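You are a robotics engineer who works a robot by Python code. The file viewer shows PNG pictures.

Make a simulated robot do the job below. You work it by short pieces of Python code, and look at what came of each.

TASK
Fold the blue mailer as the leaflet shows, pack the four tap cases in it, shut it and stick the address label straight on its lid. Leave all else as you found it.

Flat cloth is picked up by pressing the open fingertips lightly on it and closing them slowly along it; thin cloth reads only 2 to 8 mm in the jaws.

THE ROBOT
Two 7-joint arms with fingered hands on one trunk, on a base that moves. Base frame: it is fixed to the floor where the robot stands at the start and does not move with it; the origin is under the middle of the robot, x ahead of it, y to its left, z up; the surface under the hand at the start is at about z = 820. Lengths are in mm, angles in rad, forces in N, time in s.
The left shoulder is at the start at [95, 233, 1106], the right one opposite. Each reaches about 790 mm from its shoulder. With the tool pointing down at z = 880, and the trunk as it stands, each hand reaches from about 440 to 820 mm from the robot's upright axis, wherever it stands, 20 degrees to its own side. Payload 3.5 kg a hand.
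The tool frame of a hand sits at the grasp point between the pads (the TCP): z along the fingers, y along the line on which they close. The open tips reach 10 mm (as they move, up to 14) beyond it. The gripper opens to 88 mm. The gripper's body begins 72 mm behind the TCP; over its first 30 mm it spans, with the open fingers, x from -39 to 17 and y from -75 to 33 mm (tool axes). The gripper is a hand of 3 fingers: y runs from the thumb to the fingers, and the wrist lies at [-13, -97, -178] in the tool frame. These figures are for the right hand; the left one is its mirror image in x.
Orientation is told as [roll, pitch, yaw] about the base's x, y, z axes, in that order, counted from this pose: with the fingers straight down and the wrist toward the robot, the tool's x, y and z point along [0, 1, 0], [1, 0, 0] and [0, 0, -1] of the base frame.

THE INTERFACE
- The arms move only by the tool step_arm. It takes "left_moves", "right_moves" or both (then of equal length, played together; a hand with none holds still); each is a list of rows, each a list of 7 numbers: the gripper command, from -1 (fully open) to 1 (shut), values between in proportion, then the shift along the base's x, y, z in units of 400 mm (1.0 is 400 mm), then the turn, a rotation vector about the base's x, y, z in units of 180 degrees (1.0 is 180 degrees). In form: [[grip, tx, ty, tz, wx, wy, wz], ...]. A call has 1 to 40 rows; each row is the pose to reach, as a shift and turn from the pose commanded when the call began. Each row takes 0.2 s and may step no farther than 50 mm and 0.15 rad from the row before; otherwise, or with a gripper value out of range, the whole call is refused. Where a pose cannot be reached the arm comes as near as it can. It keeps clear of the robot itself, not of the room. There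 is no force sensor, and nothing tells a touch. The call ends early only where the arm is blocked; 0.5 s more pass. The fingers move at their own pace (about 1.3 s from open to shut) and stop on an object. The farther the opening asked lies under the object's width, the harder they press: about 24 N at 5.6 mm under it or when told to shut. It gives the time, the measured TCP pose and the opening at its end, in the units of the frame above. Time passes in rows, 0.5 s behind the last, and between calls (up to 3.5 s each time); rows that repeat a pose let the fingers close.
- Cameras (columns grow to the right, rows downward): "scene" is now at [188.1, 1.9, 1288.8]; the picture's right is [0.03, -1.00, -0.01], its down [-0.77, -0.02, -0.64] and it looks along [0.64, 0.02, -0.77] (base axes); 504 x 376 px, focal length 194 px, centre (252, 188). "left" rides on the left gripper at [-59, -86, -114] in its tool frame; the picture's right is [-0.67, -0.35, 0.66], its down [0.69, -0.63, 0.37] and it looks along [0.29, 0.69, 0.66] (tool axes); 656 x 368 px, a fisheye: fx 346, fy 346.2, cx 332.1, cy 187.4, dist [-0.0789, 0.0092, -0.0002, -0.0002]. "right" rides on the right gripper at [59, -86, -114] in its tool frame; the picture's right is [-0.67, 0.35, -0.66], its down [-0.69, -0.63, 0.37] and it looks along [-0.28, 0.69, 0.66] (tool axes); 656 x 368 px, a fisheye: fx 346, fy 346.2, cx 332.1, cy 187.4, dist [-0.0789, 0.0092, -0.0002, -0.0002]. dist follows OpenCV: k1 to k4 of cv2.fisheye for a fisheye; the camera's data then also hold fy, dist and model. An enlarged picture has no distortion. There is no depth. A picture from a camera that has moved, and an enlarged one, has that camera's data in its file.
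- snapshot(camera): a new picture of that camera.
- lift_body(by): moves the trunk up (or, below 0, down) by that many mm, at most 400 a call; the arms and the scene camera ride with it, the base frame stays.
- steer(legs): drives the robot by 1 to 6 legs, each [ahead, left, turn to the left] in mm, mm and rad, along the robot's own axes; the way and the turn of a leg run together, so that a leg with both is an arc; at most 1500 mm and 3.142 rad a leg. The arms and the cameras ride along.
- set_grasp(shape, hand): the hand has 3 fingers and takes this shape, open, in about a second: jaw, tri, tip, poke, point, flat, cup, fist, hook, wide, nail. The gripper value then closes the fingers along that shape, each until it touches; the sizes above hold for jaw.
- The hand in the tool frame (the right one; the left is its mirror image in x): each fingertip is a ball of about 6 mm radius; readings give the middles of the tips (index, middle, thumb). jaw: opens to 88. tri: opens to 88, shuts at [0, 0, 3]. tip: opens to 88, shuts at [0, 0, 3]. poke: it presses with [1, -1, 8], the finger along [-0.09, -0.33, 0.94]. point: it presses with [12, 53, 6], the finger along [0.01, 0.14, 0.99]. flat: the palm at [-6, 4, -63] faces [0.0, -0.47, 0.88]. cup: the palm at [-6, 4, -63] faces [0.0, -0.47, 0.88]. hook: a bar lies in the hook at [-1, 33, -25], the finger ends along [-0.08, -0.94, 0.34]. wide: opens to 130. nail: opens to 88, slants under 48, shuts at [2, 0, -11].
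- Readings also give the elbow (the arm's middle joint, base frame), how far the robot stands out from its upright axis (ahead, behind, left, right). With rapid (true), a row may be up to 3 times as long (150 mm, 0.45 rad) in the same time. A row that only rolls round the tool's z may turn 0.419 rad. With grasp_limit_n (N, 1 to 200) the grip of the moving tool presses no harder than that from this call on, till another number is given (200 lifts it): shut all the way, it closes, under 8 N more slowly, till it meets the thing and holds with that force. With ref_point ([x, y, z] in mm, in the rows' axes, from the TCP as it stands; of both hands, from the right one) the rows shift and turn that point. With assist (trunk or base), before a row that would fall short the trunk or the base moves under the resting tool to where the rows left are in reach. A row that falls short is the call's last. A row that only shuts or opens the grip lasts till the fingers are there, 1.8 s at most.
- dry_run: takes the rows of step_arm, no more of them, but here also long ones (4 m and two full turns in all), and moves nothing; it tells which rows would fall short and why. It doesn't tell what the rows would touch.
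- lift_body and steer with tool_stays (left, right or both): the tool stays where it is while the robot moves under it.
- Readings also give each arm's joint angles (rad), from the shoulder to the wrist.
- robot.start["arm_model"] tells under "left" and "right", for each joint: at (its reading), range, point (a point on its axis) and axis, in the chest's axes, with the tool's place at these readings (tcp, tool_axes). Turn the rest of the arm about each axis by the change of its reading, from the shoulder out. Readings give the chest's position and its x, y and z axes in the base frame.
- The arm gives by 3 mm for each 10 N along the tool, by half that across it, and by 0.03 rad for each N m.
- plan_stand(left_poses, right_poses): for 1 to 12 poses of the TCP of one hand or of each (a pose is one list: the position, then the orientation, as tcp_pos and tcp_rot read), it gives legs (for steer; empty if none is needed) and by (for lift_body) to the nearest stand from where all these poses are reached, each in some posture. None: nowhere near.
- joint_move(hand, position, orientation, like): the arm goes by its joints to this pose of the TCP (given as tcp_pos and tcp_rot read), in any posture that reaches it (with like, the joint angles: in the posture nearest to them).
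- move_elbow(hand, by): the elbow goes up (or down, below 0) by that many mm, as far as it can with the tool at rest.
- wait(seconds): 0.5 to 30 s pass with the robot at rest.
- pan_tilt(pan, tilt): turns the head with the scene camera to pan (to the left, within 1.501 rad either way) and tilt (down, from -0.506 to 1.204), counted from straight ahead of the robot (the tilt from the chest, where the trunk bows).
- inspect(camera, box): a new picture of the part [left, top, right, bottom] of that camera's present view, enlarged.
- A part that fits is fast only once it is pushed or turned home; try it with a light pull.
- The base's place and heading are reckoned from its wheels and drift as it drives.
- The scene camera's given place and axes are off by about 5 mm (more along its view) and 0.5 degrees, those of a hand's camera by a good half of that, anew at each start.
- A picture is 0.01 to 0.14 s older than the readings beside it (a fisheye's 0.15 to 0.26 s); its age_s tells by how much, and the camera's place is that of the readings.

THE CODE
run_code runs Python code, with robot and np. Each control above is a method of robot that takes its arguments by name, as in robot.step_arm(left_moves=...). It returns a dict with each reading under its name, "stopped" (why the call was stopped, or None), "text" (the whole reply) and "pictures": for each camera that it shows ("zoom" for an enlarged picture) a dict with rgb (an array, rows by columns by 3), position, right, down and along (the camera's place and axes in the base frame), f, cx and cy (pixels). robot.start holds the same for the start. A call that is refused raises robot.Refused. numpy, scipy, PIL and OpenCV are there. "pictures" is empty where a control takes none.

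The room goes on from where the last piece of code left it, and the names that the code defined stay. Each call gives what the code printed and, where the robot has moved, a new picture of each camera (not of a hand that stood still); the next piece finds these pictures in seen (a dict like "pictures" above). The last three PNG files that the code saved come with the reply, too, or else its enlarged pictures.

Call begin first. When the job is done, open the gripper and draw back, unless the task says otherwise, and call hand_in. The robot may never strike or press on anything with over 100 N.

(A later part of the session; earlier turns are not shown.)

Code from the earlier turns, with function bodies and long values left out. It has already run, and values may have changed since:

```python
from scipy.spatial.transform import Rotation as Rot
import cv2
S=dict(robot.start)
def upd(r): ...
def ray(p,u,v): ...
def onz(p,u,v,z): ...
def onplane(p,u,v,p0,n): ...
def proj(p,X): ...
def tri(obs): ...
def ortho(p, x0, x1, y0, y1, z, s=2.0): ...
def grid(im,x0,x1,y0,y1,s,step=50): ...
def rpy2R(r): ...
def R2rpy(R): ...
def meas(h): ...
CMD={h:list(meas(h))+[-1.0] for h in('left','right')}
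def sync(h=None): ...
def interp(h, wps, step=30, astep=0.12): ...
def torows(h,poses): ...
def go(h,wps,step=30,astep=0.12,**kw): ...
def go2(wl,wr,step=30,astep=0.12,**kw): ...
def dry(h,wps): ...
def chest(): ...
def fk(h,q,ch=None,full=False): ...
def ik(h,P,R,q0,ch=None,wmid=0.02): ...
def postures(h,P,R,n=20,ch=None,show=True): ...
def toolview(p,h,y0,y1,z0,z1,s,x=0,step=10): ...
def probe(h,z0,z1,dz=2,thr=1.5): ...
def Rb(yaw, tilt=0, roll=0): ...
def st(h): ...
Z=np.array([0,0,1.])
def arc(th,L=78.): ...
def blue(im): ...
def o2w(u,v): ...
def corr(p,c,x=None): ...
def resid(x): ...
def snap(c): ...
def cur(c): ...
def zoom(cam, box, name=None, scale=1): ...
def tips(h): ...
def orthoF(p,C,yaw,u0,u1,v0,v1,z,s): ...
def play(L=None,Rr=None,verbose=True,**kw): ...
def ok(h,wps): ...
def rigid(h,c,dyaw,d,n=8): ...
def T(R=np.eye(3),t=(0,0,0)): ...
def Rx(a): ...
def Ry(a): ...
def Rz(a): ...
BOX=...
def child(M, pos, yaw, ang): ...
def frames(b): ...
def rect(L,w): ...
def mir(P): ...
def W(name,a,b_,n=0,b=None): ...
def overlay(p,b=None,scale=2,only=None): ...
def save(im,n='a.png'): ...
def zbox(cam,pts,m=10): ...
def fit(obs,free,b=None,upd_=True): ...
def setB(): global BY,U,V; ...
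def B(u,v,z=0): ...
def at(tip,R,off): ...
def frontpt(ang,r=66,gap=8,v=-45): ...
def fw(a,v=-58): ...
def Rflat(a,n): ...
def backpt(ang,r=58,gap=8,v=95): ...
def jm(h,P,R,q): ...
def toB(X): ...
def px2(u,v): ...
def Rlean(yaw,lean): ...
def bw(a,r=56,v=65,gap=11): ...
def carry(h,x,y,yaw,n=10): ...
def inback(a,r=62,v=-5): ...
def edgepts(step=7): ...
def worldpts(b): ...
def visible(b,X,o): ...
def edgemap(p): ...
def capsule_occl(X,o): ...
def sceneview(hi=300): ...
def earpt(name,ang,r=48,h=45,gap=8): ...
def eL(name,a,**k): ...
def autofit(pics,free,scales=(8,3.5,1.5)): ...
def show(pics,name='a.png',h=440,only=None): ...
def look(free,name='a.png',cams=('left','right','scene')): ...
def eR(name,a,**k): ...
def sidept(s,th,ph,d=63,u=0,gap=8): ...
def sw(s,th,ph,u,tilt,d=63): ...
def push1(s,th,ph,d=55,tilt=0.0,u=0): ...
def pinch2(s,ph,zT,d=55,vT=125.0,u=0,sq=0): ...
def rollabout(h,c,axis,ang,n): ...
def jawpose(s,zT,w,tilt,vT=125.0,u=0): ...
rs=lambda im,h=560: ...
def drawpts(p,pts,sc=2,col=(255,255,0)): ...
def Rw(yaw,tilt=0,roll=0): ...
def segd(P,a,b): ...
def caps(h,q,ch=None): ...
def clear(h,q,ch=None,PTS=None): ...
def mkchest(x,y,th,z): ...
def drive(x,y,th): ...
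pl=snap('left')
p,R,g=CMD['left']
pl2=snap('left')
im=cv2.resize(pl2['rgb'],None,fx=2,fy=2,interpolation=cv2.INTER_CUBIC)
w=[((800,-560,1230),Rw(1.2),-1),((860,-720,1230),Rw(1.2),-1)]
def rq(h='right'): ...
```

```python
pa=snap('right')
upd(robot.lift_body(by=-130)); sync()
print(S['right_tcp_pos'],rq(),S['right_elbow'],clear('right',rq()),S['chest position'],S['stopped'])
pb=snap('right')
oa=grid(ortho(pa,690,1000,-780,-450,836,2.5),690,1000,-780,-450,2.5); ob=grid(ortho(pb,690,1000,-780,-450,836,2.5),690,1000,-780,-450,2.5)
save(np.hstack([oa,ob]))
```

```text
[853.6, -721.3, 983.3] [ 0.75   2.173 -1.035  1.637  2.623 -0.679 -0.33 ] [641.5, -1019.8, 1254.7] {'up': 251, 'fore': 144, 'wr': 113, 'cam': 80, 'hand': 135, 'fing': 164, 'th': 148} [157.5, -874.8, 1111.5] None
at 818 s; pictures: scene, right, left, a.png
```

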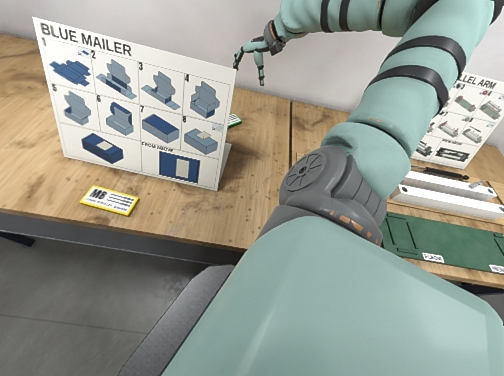

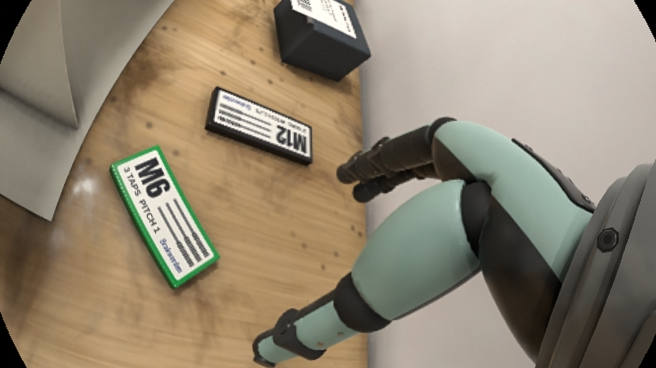

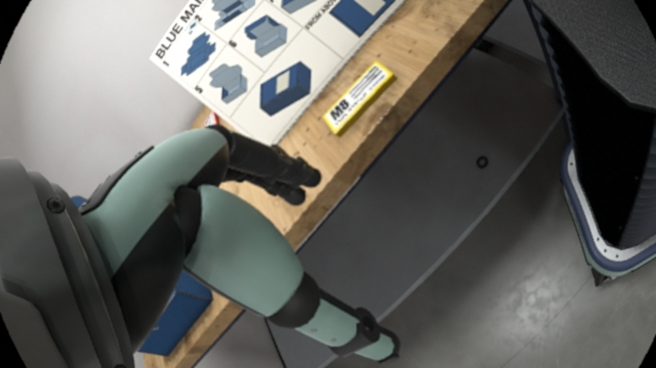

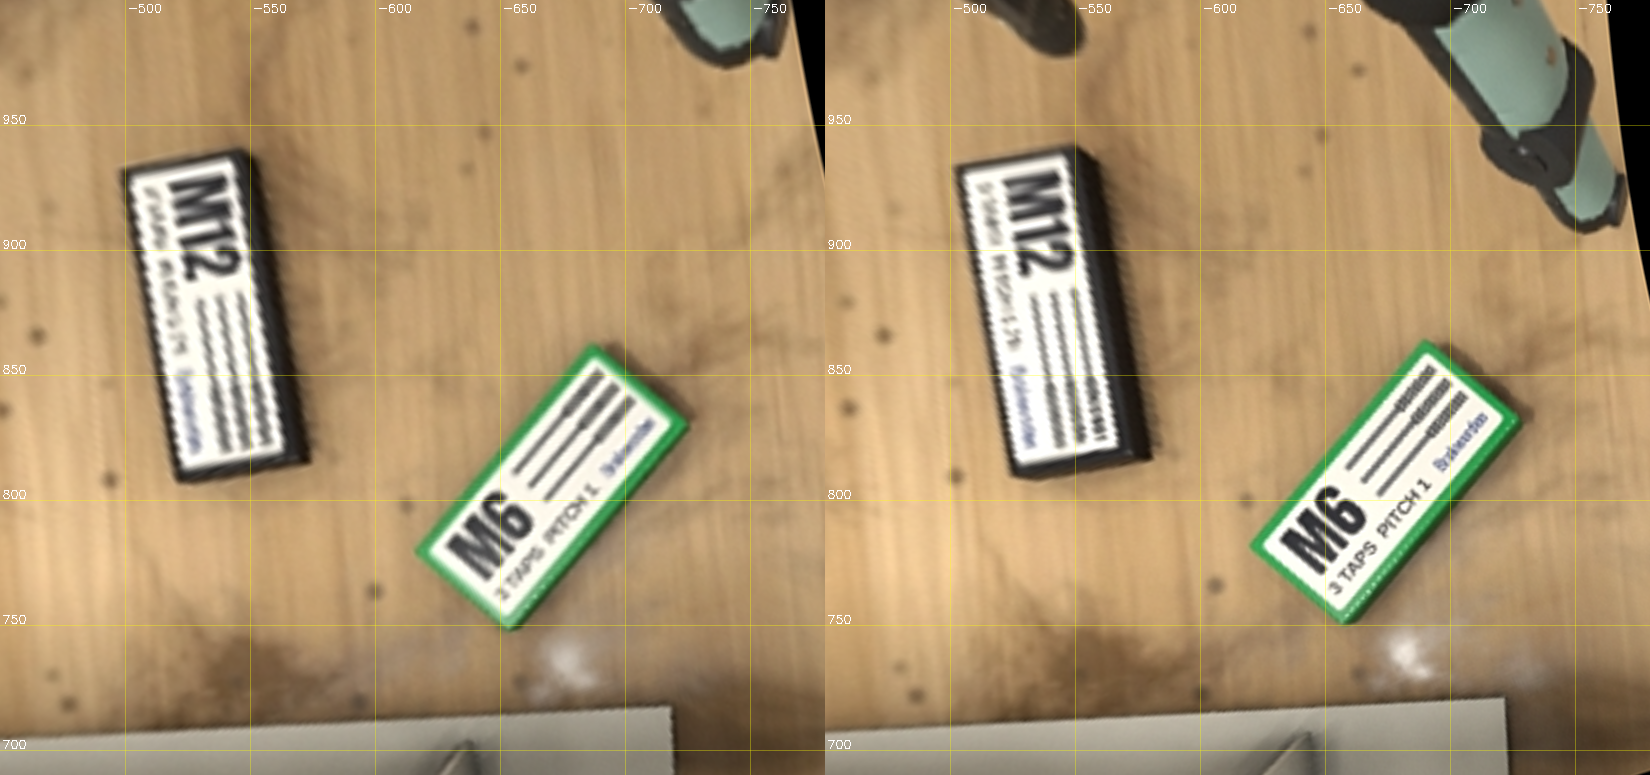

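```python
upd(robot.move_elbow(hand='right',by=-110)); print(rq(),S['right_elbow'])
def simpath(h,wps,PTS=None):
    q=rq(h); m={}
    for P,R,g in interp(h,wps,25,0.15):
        q,ep,er=ik(h,P,R,q,wmid=0.002); c=clear(h,q,PTS=PTS)
        for k in c: m[k]=min(m.get(k,999),c[k])
    print('sim',np.round(q,2),round(ep,1),m)
M6=np.array([807.2,-674.3,833]); R6=Rw(0.865); g70=1-2*72/88
w=[((850,-720,920),R6,g70),(M6+Z*40,R6,g70)]
simpath('right',w+[(M6,R6)])
assert ok('right',w+[(M6,R6)]); go('right',w,step=20)
print(rq(),S['right_elbow'],clear('right',rq()))
```

```text
[ 2.553  2.246 -2.349  1.616  2.023 -1.154  0.117] [658.9, -1050.4, 1143.0]
sim [ 0.12  1.75 -0.4   1.8   1.22 -0.68  1.15] 0.0 {'up': 215, 'fore': 36, 'wr': 39, 'cam': 41, 'hand': 93, 'fing': 110, 'th': 80}
right at [ 809.1 -672.   872.1] err [ 1.9  2.3 -0.9] rot err [-0.     0.001 -0.002] w 72.9
[ 1.974  1.932 -2.309  1.866  1.251 -0.597  1.127] [677.9, -991.6, 1200.5] {'up': 218, 'fore': 35, 'wr': 37, 'cam': 44, 'hand': 102, 'fing': 121, 'th': 88}
at 827 s; pictures: scene, right
```

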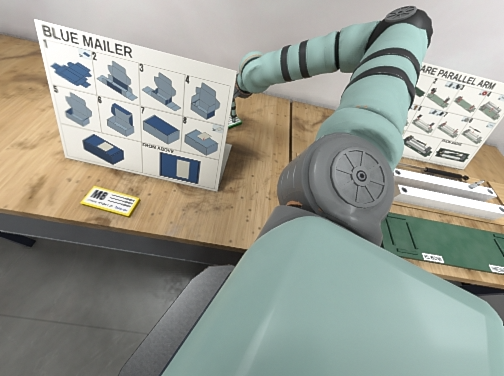

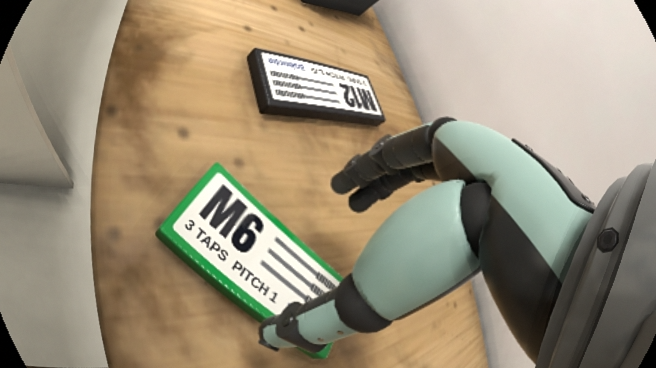

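```python
go('right',[(M6,R6,g70)],step=12)
go('right',[(None,None,1.0)],grasp_limit_n=15)
print(S['right_width'],S['right_fingertips'])
w=[(M6+Z*25,R6),((840,-740,880),R6),((800,-830,900),R6)]
simpath('right',w); assert ok('right',w)
go('right',w,step=18)
print(rq(),S['right_elbow'],clear('right',rq()))
```

```text
right at [ 807.2 -673.6  831.3] err [ 0.   0.7 -1.7] rot err [-0.     0.001 -0.002] w 72.9
right at [ 807.2 -673.7  831.6] err [ 0.   0.6 -1.4] rot err [-0.     0.001 -0.002] w 48.2
48.2 [[4.7, 25.8, 2.6], [-9.0, 26.7, 2.0], [0.3, -33.8, 3.1]]
sim [ 0.87  2.36 -1.55  2.06  1.72 -0.13  0.4 ] 0.0 {'up': 212, 'fore': 41, 'wr': 45, 'cam': 44, 'hand': 99, 'fing': 117, 'th': 84}
right at [ 801.6 -830.7  899.4] err [ 1.6 -0.7 -0.6] rot err [ 0.001  0.    -0.002] w 45.8
[ 1.681  2.454 -2.037  2.051  1.593 -0.569  0.492] [592.1, -1120.2, 1197.9] {'up': 262, 'fore': 154, 'wr': 135, 'cam': 120, 'hand': 157, 'fing': 183, 'th': 180}
at 833 s; pictures: scene, right
```

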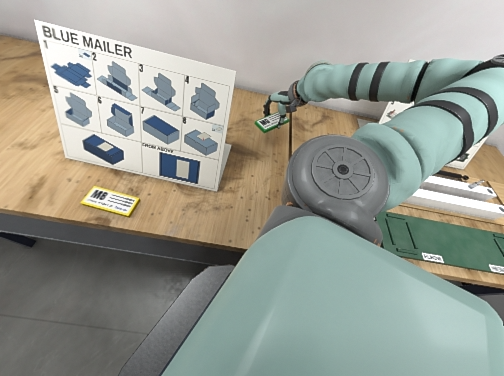

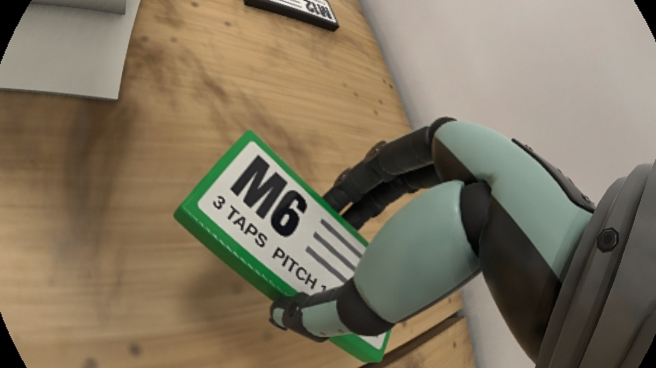

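```python
PK=np.array([765,-830,834.]); 
w=[(PK+Z*30,R6),(PK,R6)]
simpath('right',w); assert ok('right',w)
go('right',w,step=12)
go('right',[(None,None,g70)])
go('right',[(PK+Z*45,R6),((830,-790,900),Rw(1.2))],step=18)
print(rq(),S['right_elbow'],clear('right',rq()))
def Rcase(yaw,lean):
    R=Rw(yaw); return Rot.from_rotvec(-R[:,1]*lean).as_matrix()@R
M12=np.array([875.5,-537,833.5]); R12=Rcase(np.pi/2+0.175,0.2)
w=[((880,-680,900),Rcase(1.5,0.1)),(M12+Z*45,R12),(M12,R12)]
simpath('right',w); print(ok('right',w))
```

```text
sim [ 1.01  2.24 -1.8   2.16  0.11 -0.25  1.98] 0.0 {'up': 259, 'fore': 144, 'wr': 124, 'cam': 112, 'hand': 146, 'fing': 158, 'th': 169}
right at [ 766.  -829.5  831.7] err [ 1.   0.5 -2.3] rot err [ 0.001  0.002 -0.002] w 45.8
right at [ 765.9 -829.6  832.1] err [ 0.9  0.4 -1.9] rot err [-0.     0.001 -0.002] w 72.5
right at [ 831.8 -790.6  898.8] err [ 1.8 -0.6 -1.2] rot err [-0.001  0.004 -0.005] w 72.4
[ 1.597  2.244 -1.991  1.791  2.332 -0.539 -0.398] [632.4, -1073.1, 1210.9] {'up': 259, 'fore': 158, 'wr': 139, 'cam': 130, 'hand': 161, 'fing': 170, 'th': 187}
sim [ 0.8   0.92  0.09  0.86  1.54 -1.42 -0.63] 0.0 {'up': 57, 'fore': 45, 'wr': 132, 'cam': 100, 'hand': 154, 'fing': 160, 'th': 165}
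True
at 838 s; pictures: scene, right
```

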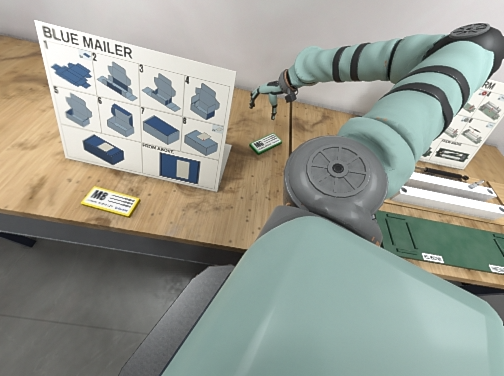

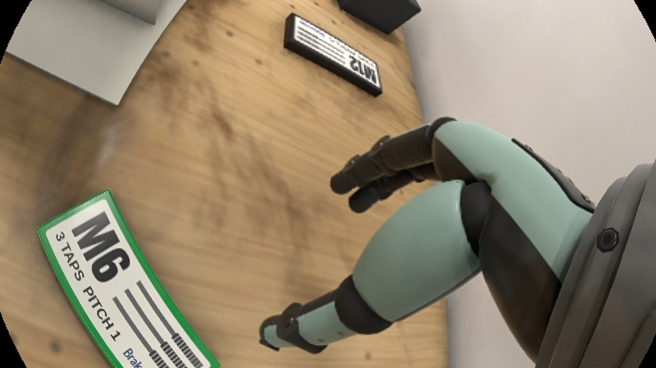

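```python
for wp in [((880,-680,895),Rcase(1.5,0.1)),((885,-620,880),Rcase(1.65,0.15))]:
    go('right',[wp],step=20); print(rq(),S['right_elbow'],clear('right',rq()))
```

```text
right at [ 881.4 -679.4  894.6] err [ 1.4  0.6 -0.4] rot err [ 0.001  0.009 -0.002] w 72.4
[ 1.658  1.831 -2.042  1.368  2.749 -0.66  -0.867] [683.2, -964.6, 1196.7] {'up': 197, 'fore': 126, 'wr': 145, 'cam': 125, 'hand': 171, 'fing': 170, 'th': 185}
right at [ 886.6 -620.   878.2] err [ 1.6  0.  -1.8] rot err [-0.001  0.001 -0.004] w 72.4
[ 1.484  1.66  -1.82   1.196  2.798 -0.728 -0.976] [695.5, -911.8, 1167.4] {'up': 148, 'fore': 95, 'wr': 151, 'cam': 136, 'hand': 167, 'fing': 176, 'th': 173}
at 842 s; pictures: scene, right
```

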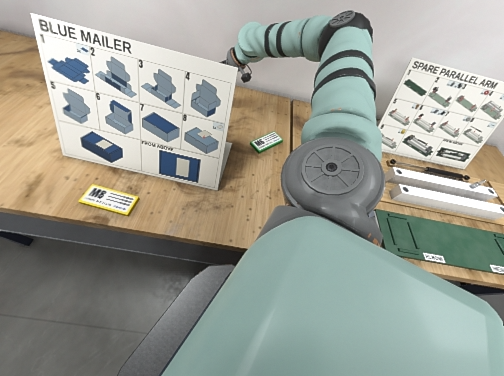

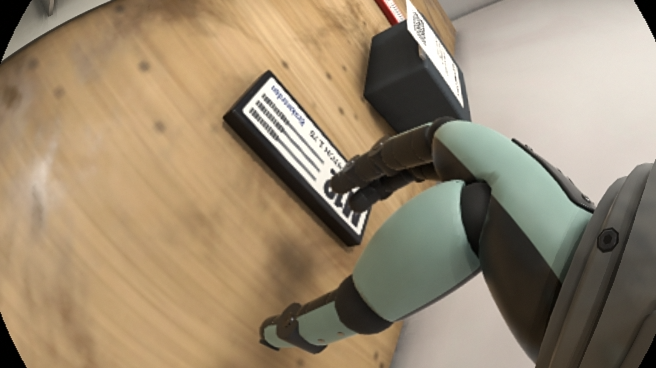

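```python
upd(robot.move_elbow(hand='right',by=-80)); print(rq(),S['right_elbow'],clear('right',rq()))
w=[(M12+Z*35,R12)]
assert ok('right',w+[(M12,R12)])
go('right',w,step=15); print(rq(),S['right_elbow'],clear('right',rq()))
pb=snap('right'); save(grid(ortho(pb,780,980,-620,-450,836,3),780,980,-620,-450,3))
```

```text
[ 0.946  1.705 -1.021  1.237  2.501 -0.888 -0.717] [697.2, -935.5, 1121.5] {'up': 153, 'fore': 100, 'wr': 152, 'cam': 137, 'hand': 168, 'fing': 176, 'th': 174}
right at [ 877.1 -535.6  865.8] err [ 1.6  1.4 -2.7] rot err [-0.009  0.007 -0.005] w 72.4
[ 1.122  1.456 -1.021  1.045  2.304 -0.983 -0.66 ] [704.6, -870.0, 1089.0] {'up': 89, 'fore': 53, 'wr': 146, 'cam': 110, 'hand': 169, 'fing': 174, 'th': 171}
at 845 s; pictures: scene, right, a.png
```

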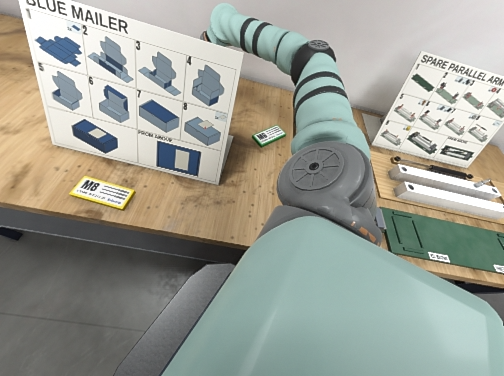

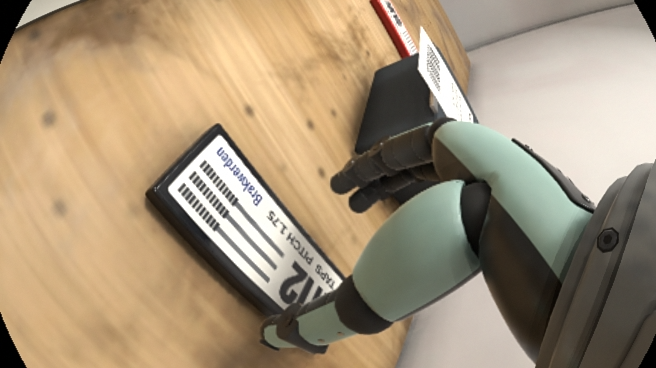

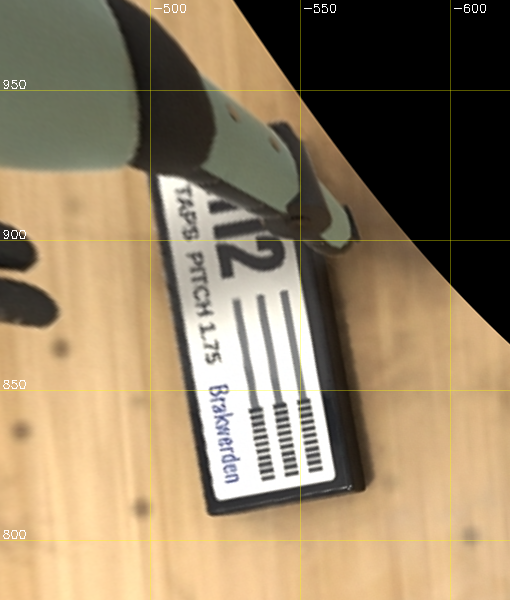

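```python
M12=np.array([873,-534.5,836.])
go('right',[(M12,R12)],step=12); print(clear('right',rq()),np.round(tips('right'),1))
go('right',[(None,None,1.0)],grasp_limit_n=18)
print(S['right_width'],S['right_fingertips'])
w=[(M12+Z*30,R12),((885,-620,880),Rcase(1.65,0.2)),((880,-700,900),Rcase(1.5,0.2))]
assert ok('right',w)
go('right',w,step=15)
print(rq(),S['right_elbow'],clear('right',rq()))
```

```text
right at [ 873.1 -534.1  834.4] err [ 0.1  0.4 -1.6] rot err [-0.005  0.006 -0.006] w 72.4
{'up': 86, 'fore': 54, 'wr': 136, 'cam': 98, 'hand': 158, 'fing': 165, 'th': 162} [[ 862.  -492.9  830.4]
 [ 875.8 -491.5  832.7]
 [ 880.7 -576.2  831.8]]
right at [ 873.5 -534.5  834.4] err [ 0.5  0.  -1.6] rot err [-0.005  0.006 -0.006] w 47.4
47.4 [[4.8, 27.7, 4.2], [-9.0, 28.3, 3.0], [0.1, -30.6, 3.4]]
right at [ 883.5 -700.1  899.9] err [ 3.5 -0.1 -0.1] rot err [0.    0.005 0.   ] w 43.8
[ 0.777  2.028 -1.091  1.541  2.639 -0.595 -0.803] [669.2, -990.7, 1191.3] {'up': 211, 'fore': 128, 'wr': 135, 'cam': 125, 'hand': 162, 'fing': 173, 'th': 195}
at 851 s; pictures: scene, right
```

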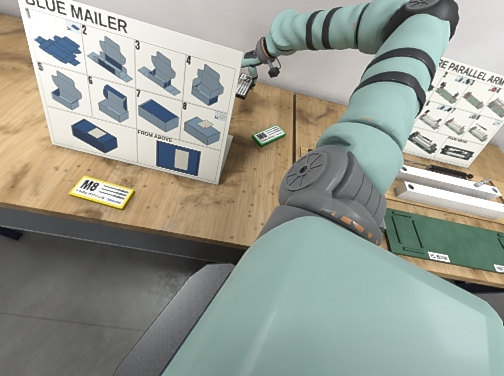

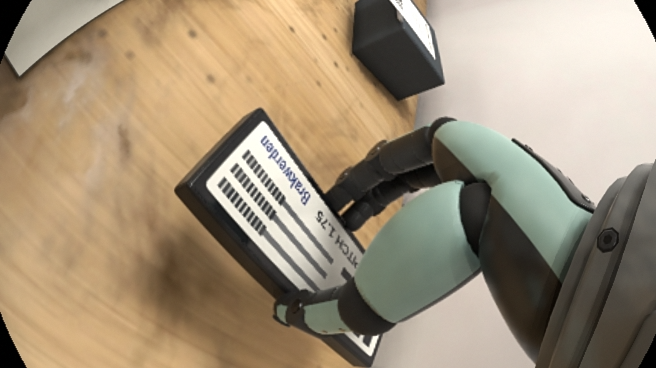

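```python
go('right',[((850,-740,930),Rcase(1.4,0.2))],step=15)
upd(robot.lift_body(by=245)); sync()
print(S['right_tcp_pos'],S['left_tcp_pos'],S['right_width'],S['stopped'])
w=[((760,-600,1185),Rcase(1.7,0.2)),((560,-500,1185),Rcase(2.3,0.2))]
simpath('right',w); assert ok('right',w); go('right',w,step=25)
print(rq(),S['right_elbow'],S['left_tcp_pos'],S['left_elbow'],S['stands out'])
upd(robot.pan_tilt(pan=0,tilt=0.75))
```

```text
right at [ 851.2 -739.2  929. ] err [ 1.2  0.8 -1. ] rot err [0.001 0.002 0.002] w 43.9
[852.1, -738.7, 1172.6] [104.7, -452.6, 1255.2] 43.4 None
sim [ 0.91  1.03 -0.58  1.65  1.88 -1.45 -0.1 ] 0.0 {'up': 183, 'fore': 179, 'wr': 166, 'cam': 174, 'hand': 139, 'fing': 85, 'th': 85}
right at [ 558.8 -499.9 1187.4] err [-1.2  0.1  2.4] rot err [-0.001  0.004 -0.004] w 43.4
[ 1.089  1.197 -0.902  1.686  1.969 -1.19  -0.169] [671.1, -866.5, 1337.8] [103.8, -453.3, 1257.1] [-252.3, -551.2, 1364.4] [559.0, 259.0, 568.0, 541.0]
at 861 s; pictures: scene, right, left
```

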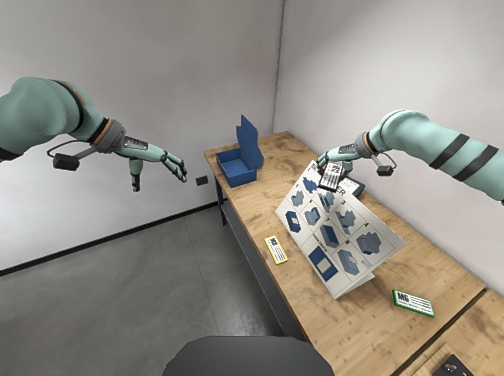

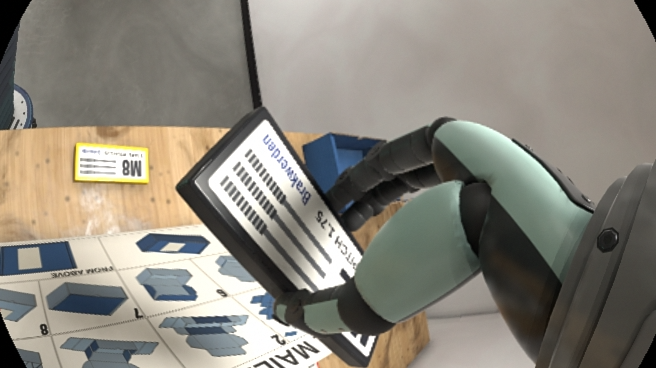

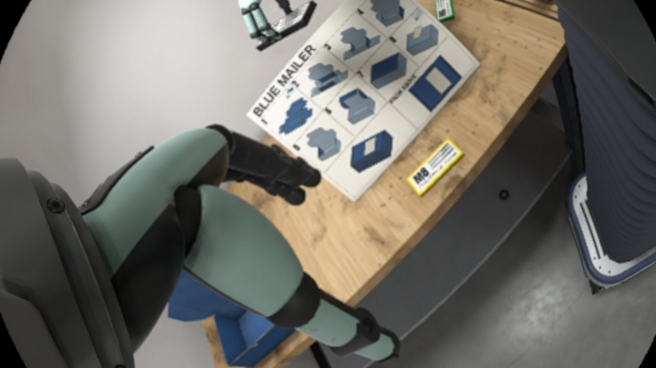

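```python
P=np.array(S['right_tcp_pos'])
z=zbox('scene',[P+[70,70,40],P-[70,70,40],P+[70,-70,0],P-[70,-70,0]],2); save(z['rgb'])
drive(60,-900,0.0)
drive(-40,-90,0.0)
print(S['right_tcp_pos'],S['left_tcp_pos'],S['right_width'],S['left_elbow'])
```

```text
base [62.6, -902.0, 0.006] None
base [-49.1, -100.3, 0.015] None
[478.9, -330.2, 1186.7] [350.5, 109.5, 1257.5] 43.5 [125.4, 402.6, 1367.8]
at 870 s; pictures: scene, right, left, a.png
```

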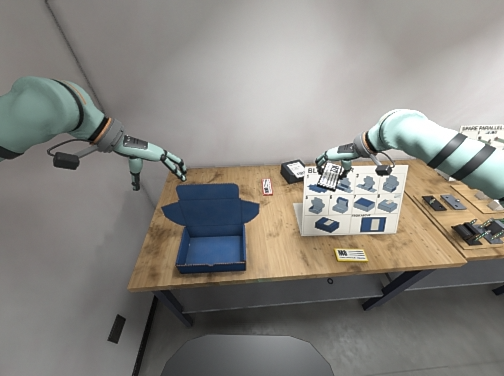

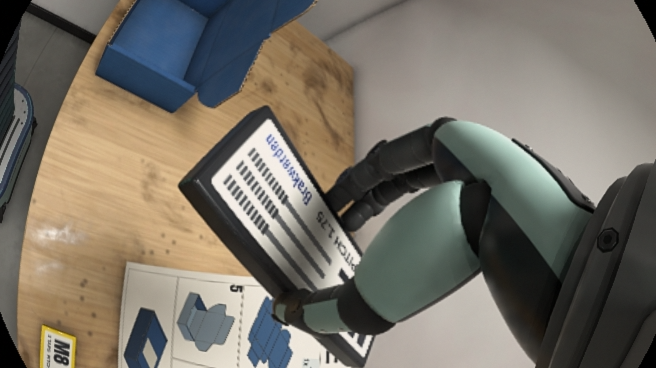

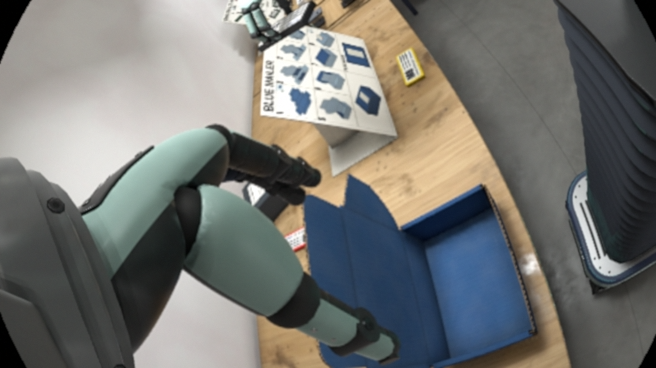

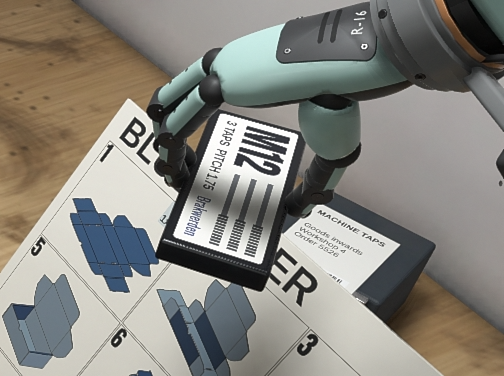

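```python
wl=[((330,215,1290),Rw(-1.2),None)]; wr=[((400,-200,1187),Rcase(np.pi/2+0.063,0.2),None)]
assert ok('left',wl) and ok('right',wr)
go2(wl,wr,step=25); print(S['left_elbow'])
upd(robot.lift_body(by=-220)); sync()
print(S['right_tcp_pos'],S['left_tcp_pos'],S['right_width'],S['stopped'],S['left_elbow'],S['chest position'])
upd(robot.pan_tilt(pan=0.15,tilt=0.75))
pics=look(['x','y','yaw'])
P=np.array(S['right_tcp_pos'])
bx=[P+[70,40,30],P-[70,40,30],P+[70,-40,0],P-[70,-40,0]]
zs=zbox('scene',bx,2); zl=zbox('left',bx,2); pr=snap('right')
save(np.hstack([zs['rgb'],rs(zl['rgb'],376)]),'b.png'); print(zl['rgb'].shape)
```

```text
left at [ 329.7  217.7 1287.3] err [-0.3  2.7 -2.7] rot err [-0.005 -0.003  0.   ] w 83.0
right at [ 398.6 -198.2 1188.1] err [-1.4  1.8  1.1] rot err [ 0.    -0.001 -0.003] w 42.5
[47.2, 427.5, 1403.0]
[395.7, -197.0, 969.0] [328.9, 215.9, 1070.2] 42.5 None [34.2, 413.1, 1239.2] [-23.0, -98.6, 1114.2]
{'x': 408.5, 'y': 47.3, 'yaw': 0.068} inl 0.47 538 off [ 0.3  0.3  0.5 -0.6 -0.4 -0.7  4.6  1.1 -0.7]
(656, 656, 3)
at 877 s; pictures: scene, right, left, a.png, b.png
```

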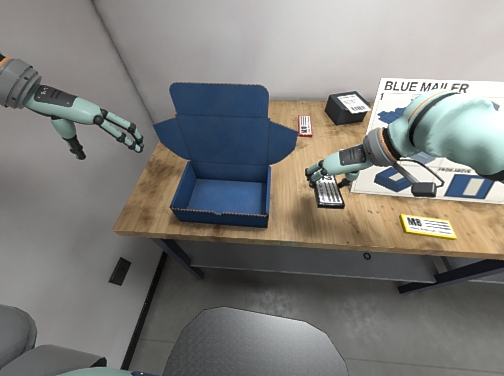

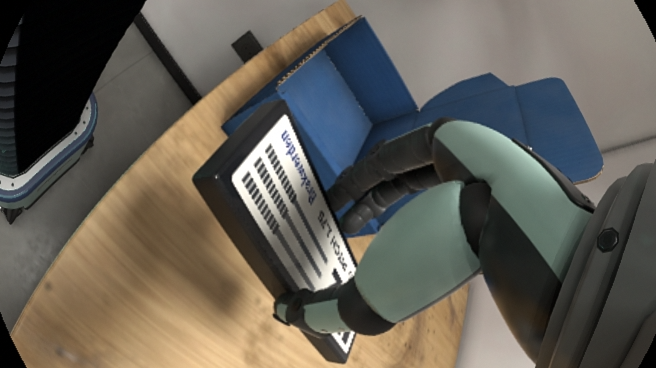

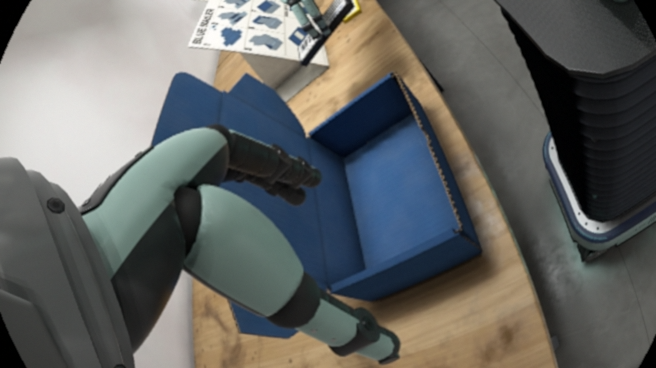

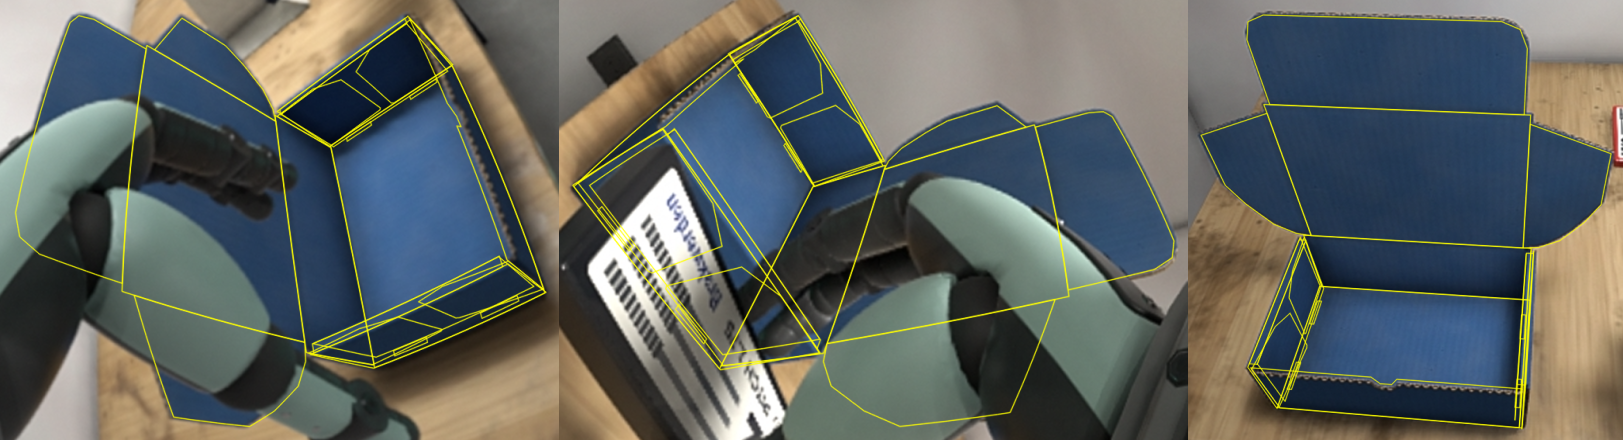

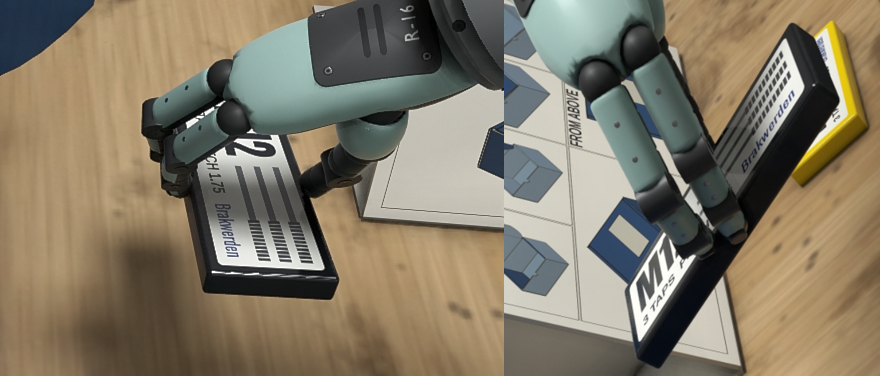

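```python
R=CMD['right'][1]
go('right',[((412,-197,885),R)],step=14)
zs=zbox('scene',[np.array([412,-197,870])+d for d in ([80,50,30],[-80,-50,-40],[80,-50,0],[-80,50,0])],2)
go('right',[((412,-197,838),R)],step=6)
zs2=zbox('scene',[np.array([412,-197,850])+d for d in ([80,50,30],[-80,-50,-40],[80,-50,0],[-80,50,0])],2)
save(np.hstack([zs['rgb'],zs2['rgb']]))
```

```text
right at [ 414.2 -194.5  882.5] err [ 2.2  2.5 -2.5] rot err [0.001 0.003 0.001] w 42.0
right at [ 413.2 -196.5  841.4] err [1.2 0.5 3.4] rot err [ 0.006 -0.003  0.001] w 39.5
at 881 s; pictures: scene, right, a.png
```

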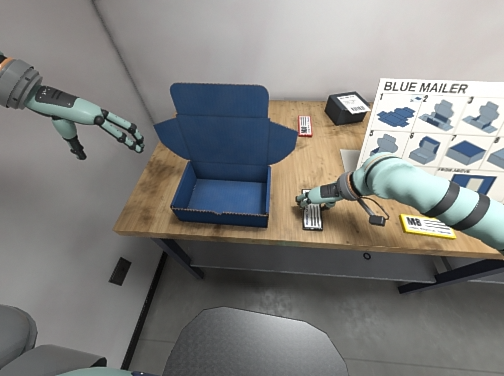

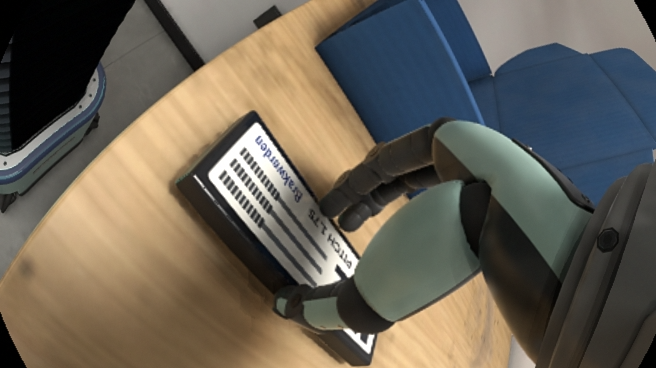

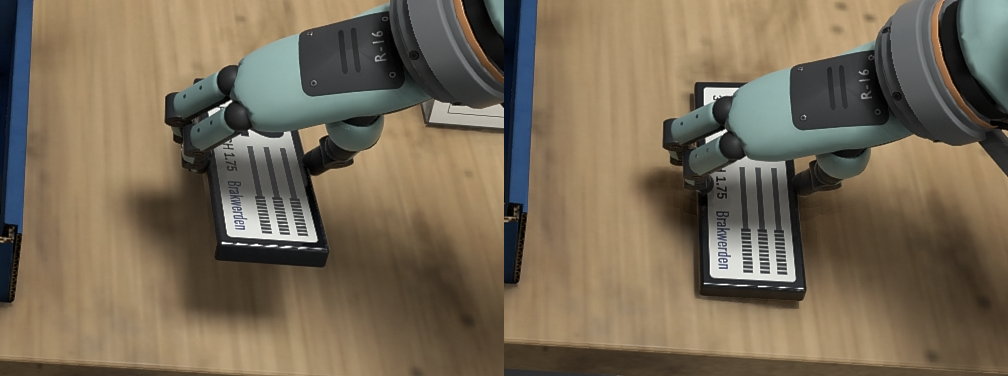

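```python
go('right',[(None,None,g70)])
go('right',[((412,-240,905),Rcase(np.pi/2+0.068,0.08))],step=15)
pb=snap('right'); ps=zbox('scene',[[330,-140,836],[490,-250,836],[330,-250,836],[490,-140,836]],2)
save(np.hstack([grid(ortho(p,320,510,-270,-120,837,4),320,510,-270,-120,4,25) for p in(pb,ps)]))
```

```text
right at [ 412.4 -196.9  838.5] err [0.4 0.1 0.5] rot err [ 0.008 -0.003  0.001] w 71.9
right at [ 414.6 -240.   903.5] err [ 2.6  0.  -1.5] rot err [ 0.005 -0.004  0.   ] w 72.8
at 884 s; pictures: scene, right, a.png
```

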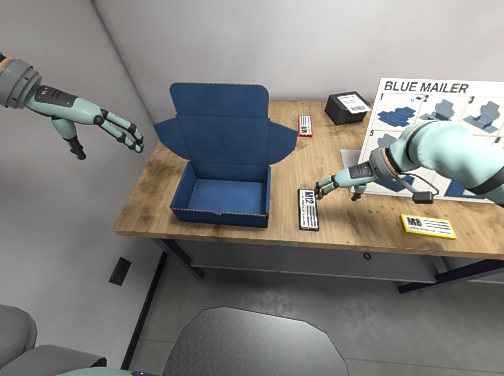

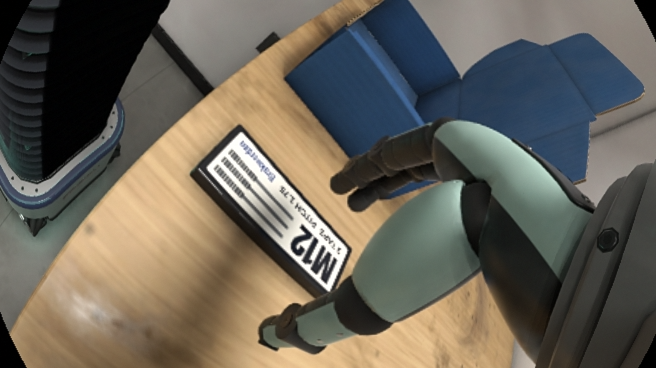

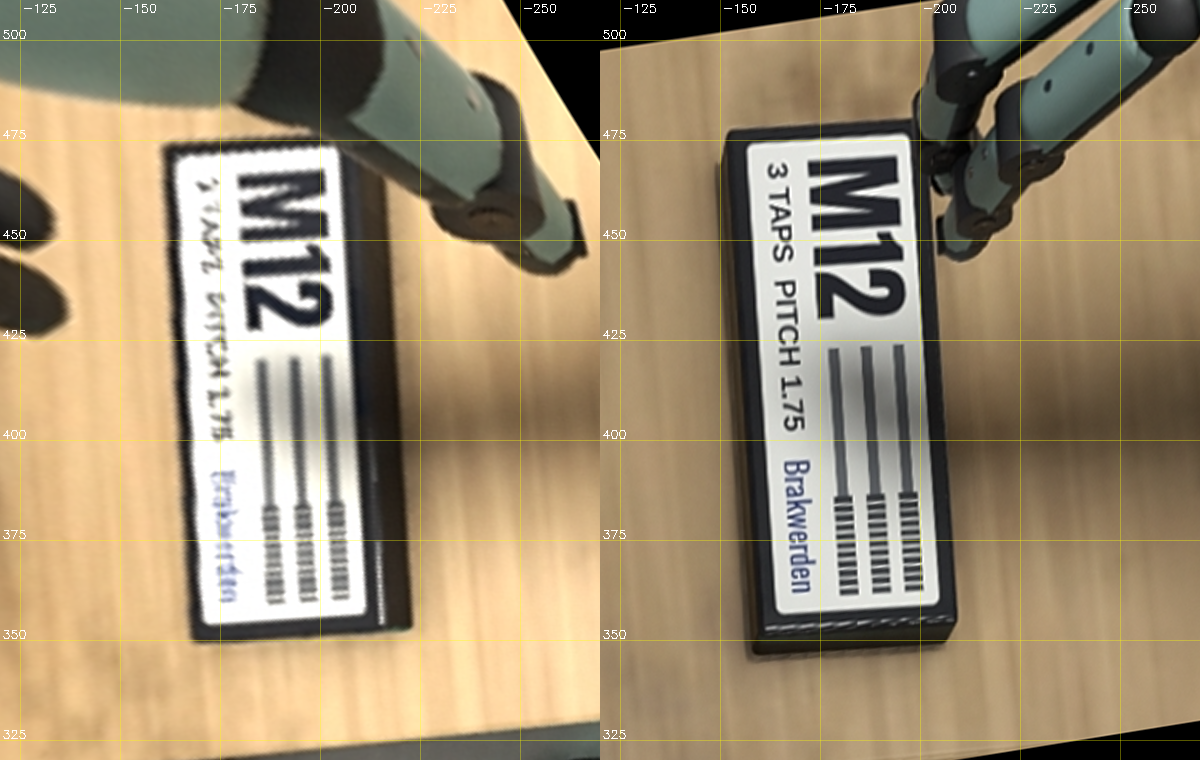

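```python
def pick(h,P,R,lim=20,up=30):
    P=np.array(P,float)
    w=[(P+Z*up,R,g70),(P,R,g70)]; assert ok(h,w)
    go(h,w[:1],step=25,verbose=False); e=np.array(S[h+'_tcp_pos'])-CMD[h][0]
    go(h,[(P-np.clip(e,-2,2)*[1,1,0],R,g70)],step=12)
    go(h,[(None,None,1.0)],grasp_limit_n=lim); print(S[h+'_width'],np.round(tips(h),1))
R=Rcase(np.pi/2+0.056,0.06)
pick('right',(413,-188.5,832),R)
Rp=Rcase(np.pi/2+BOX['yaw'],0.06)
p=CMD['right'][0]
w=[(p+Z*15,R),((405,-188,935),Rp),(B(0,44,112),Rp)]
assert ok('right',w+[(B(2,44,12),Rp)])
go('right',w,step=22)
pics=look(['x','y','yaw'])
```

```text
right at [ 411.9 -188.3  830.2] err [ 0.9  1.  -1.8] rot err [ 0.002 -0.001  0.003] w 72.8
right at [ 412.  -188.4  830.4] err [ 1.   0.9 -1.6] rot err [ 0.001 -0.001  0.003] w 46.9
46.9 [[ 405.2 -158.3  827.3]
 [ 419.3 -158.1  827.8]
 [ 413.8 -218.5  828.2]]
right at [408.2  90.4 932.2] err [ 2.7 -0.8 -2.3] rot err [-0.001 -0.003 -0.001] w 42.4
{'x': 408.0, 'y': 52.4, 'yaw': 0.075} inl 0.43 387 off [ 0.5 -0.  -0.2 -0.9  0.3  0.3  5.8 -4.4 -0.9]
at 892 s; pictures: scene, right, a.png
```

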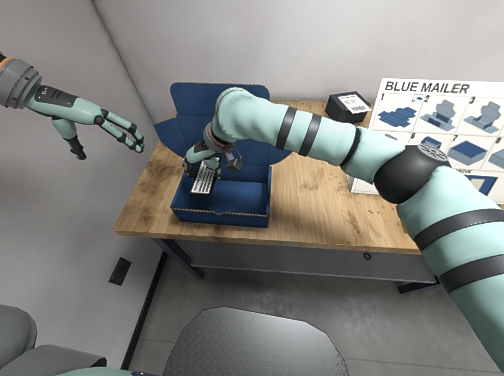

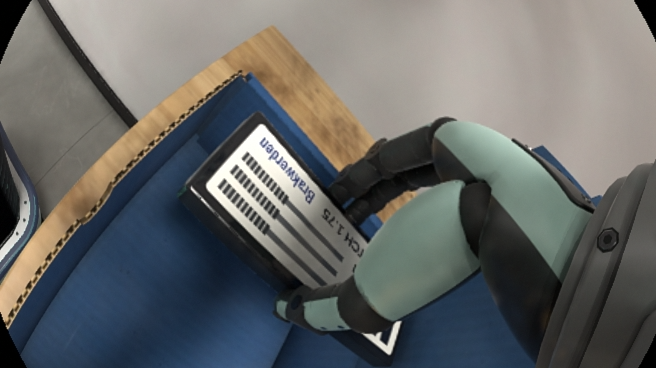

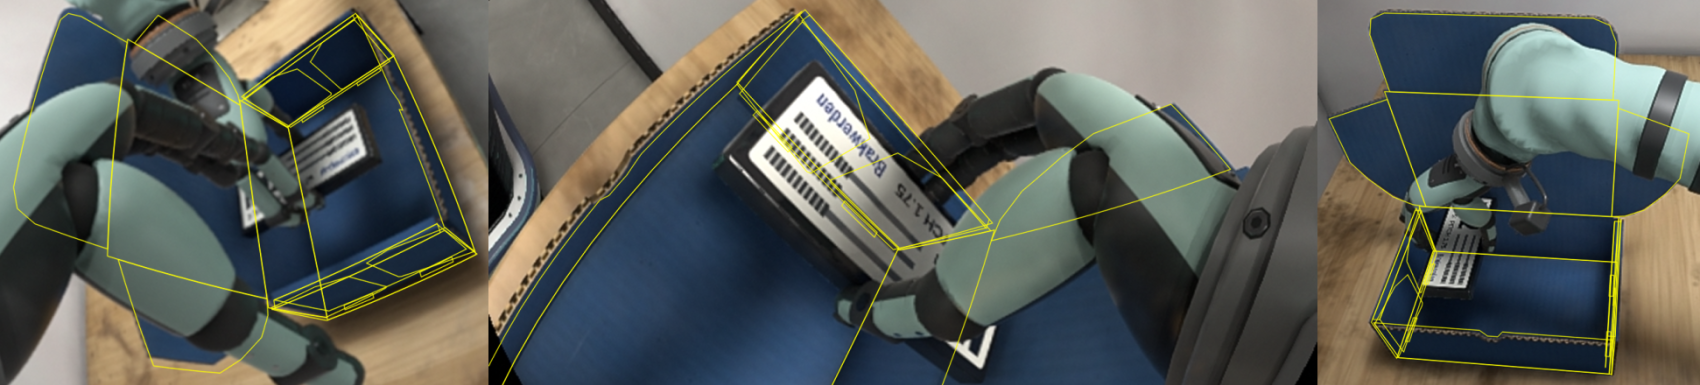

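```python
Rp=Rcase(np.pi/2+BOX['yaw'],0.06)
go('right',[(B(-1,44,80),Rp),(B(0,44,30),Rp)],step=14)
go('right',[(B(1,44,12),Rp)],step=6)
g60=1-2*62/88
go('right',[(None,None,g60)])
go('right',[(B(0,44,40),Rp),(B(-10,0,125),Rp)],step=20)
zs=zbox('scene',[B(-80,125,0),B(80,125,80),B(-80,-125,80),B(80,-125,80)],4); save(zs['rgb'])
```

```text
right at [407.2  97.1 851.1] err [ 2.5  0.8 -1.4] rot err [-0.003 -0.001  0.002] w 42.4
right at [409.2  96.6 834.2] err [ 3.5  0.2 -0.3] rot err [-0.004 -0.002  0.   ] w 42.4
right at [408.2  96.1 832. ] err [ 2.5 -0.3 -2.5] rot err [-0.004 -0.002  0.   ] w 66.1
right at [400.2  53.5 944.7] err [ 2.2  1.8 -2.8] rot err [-0.003 -0.003 -0.001] w 61.8
at 898 s; pictures: scene, right, a.png
```

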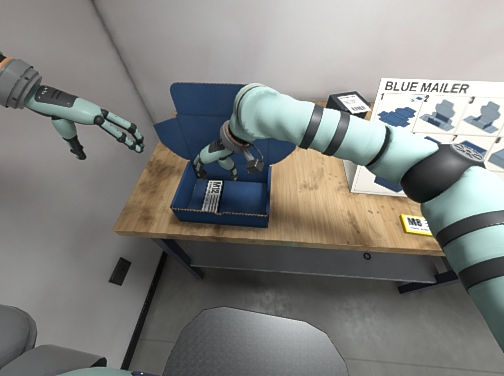

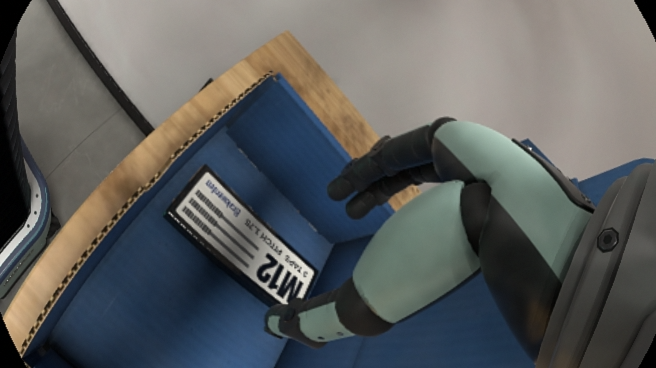

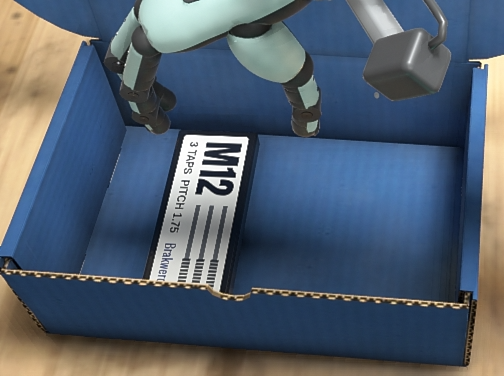

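```python
w=[((385,-200,950),Rcase(1.3,0.0),g70),((385,-490,905),Rcase(0.05,0.0),g70)]
assert ok('right',w); go('right',w,step=30)
print(rq(),S['right_elbow'])
pb=snap('right')
save(grid(ortho(pb,340,490,-590,-390,836,4),340,490,-590,-390,4,25))
```

```text
right at [ 386.7 -490.1  903.6] err [ 1.7 -0.1 -1.4] rot err [-0.     0.002  0.002] w 71.3
[ 0.775  1.99  -0.948  2.239  1.286 -0.661  1.098] [59.6, -617.7, 1215.3]
at 903 s; pictures: scene, right, a.png
```

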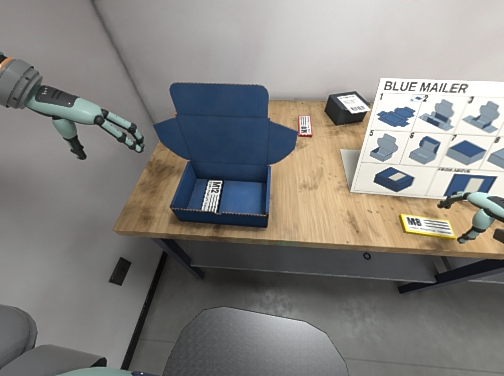

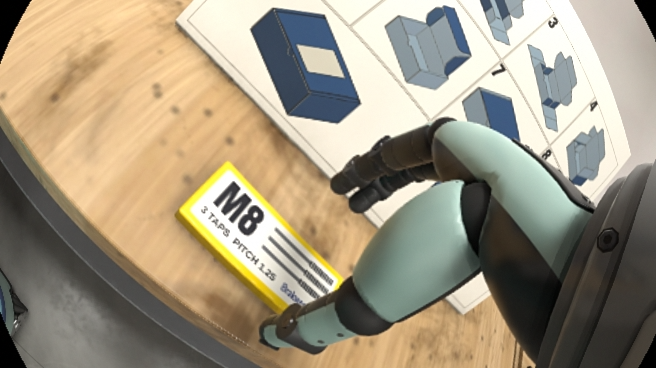

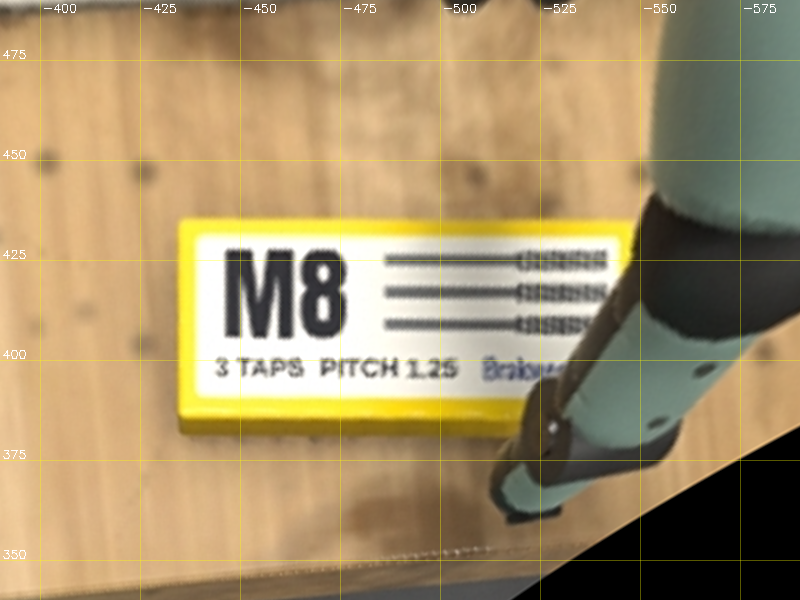

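```python
R=Rcase(0.0,0.06)
pick('right',(410.5,-492,832),R)
Rp=Rcase(np.pi/2+BOX['yaw'],0.06)
p=CMD['right'][0]
w=[(p+Z*15,R),((385,-440,935),R),((385,-190,940),Rp),(B(-1,44,115),Rp)]
simpath('right',w)
assert ok('right',w+[(B(2,44,28),Rp)])
go('right',w,step=24)
pics=look(['x','y','yaw'])
```

```text
right at [ 412.  -493.4  828.9] err [ 1.5 -0.3 -3.1] rot err [-0.001 -0.     0.006] w 71.4
right at [ 411.9 -493.4  829. ] err [ 1.4 -0.3 -3. ] rot err [-0.001 -0.     0.006] w 46.6
46.6 [[ 441.2 -487.7  826.2]
 [ 441.  -502.1  826.5]
 [ 380.8 -493.7  826.9]]
sim [ 1.6   0.22 -1.07  1.32  1.82 -1.29  0.06] 0.0 {'up': 214, 'fore': 200, 'wr': 148, 'cam': 195, 'hand': 89, 'fing': 42, 'th': 139}
right at [405.9  96.  935.1] err [ 2.2 -0.2 -2.4] rot err [ 0.003 -0.004  0.004] w 42.6
{'x': 408.1, 'y': 49.4, 'yaw': 0.073} inl 0.42 355 off [ 1.1 -0.1  0.2 -1.5  0.2  0.2  5.2 -1.1 -0.9]
at 915 s; pictures: scene, right, a.png
```

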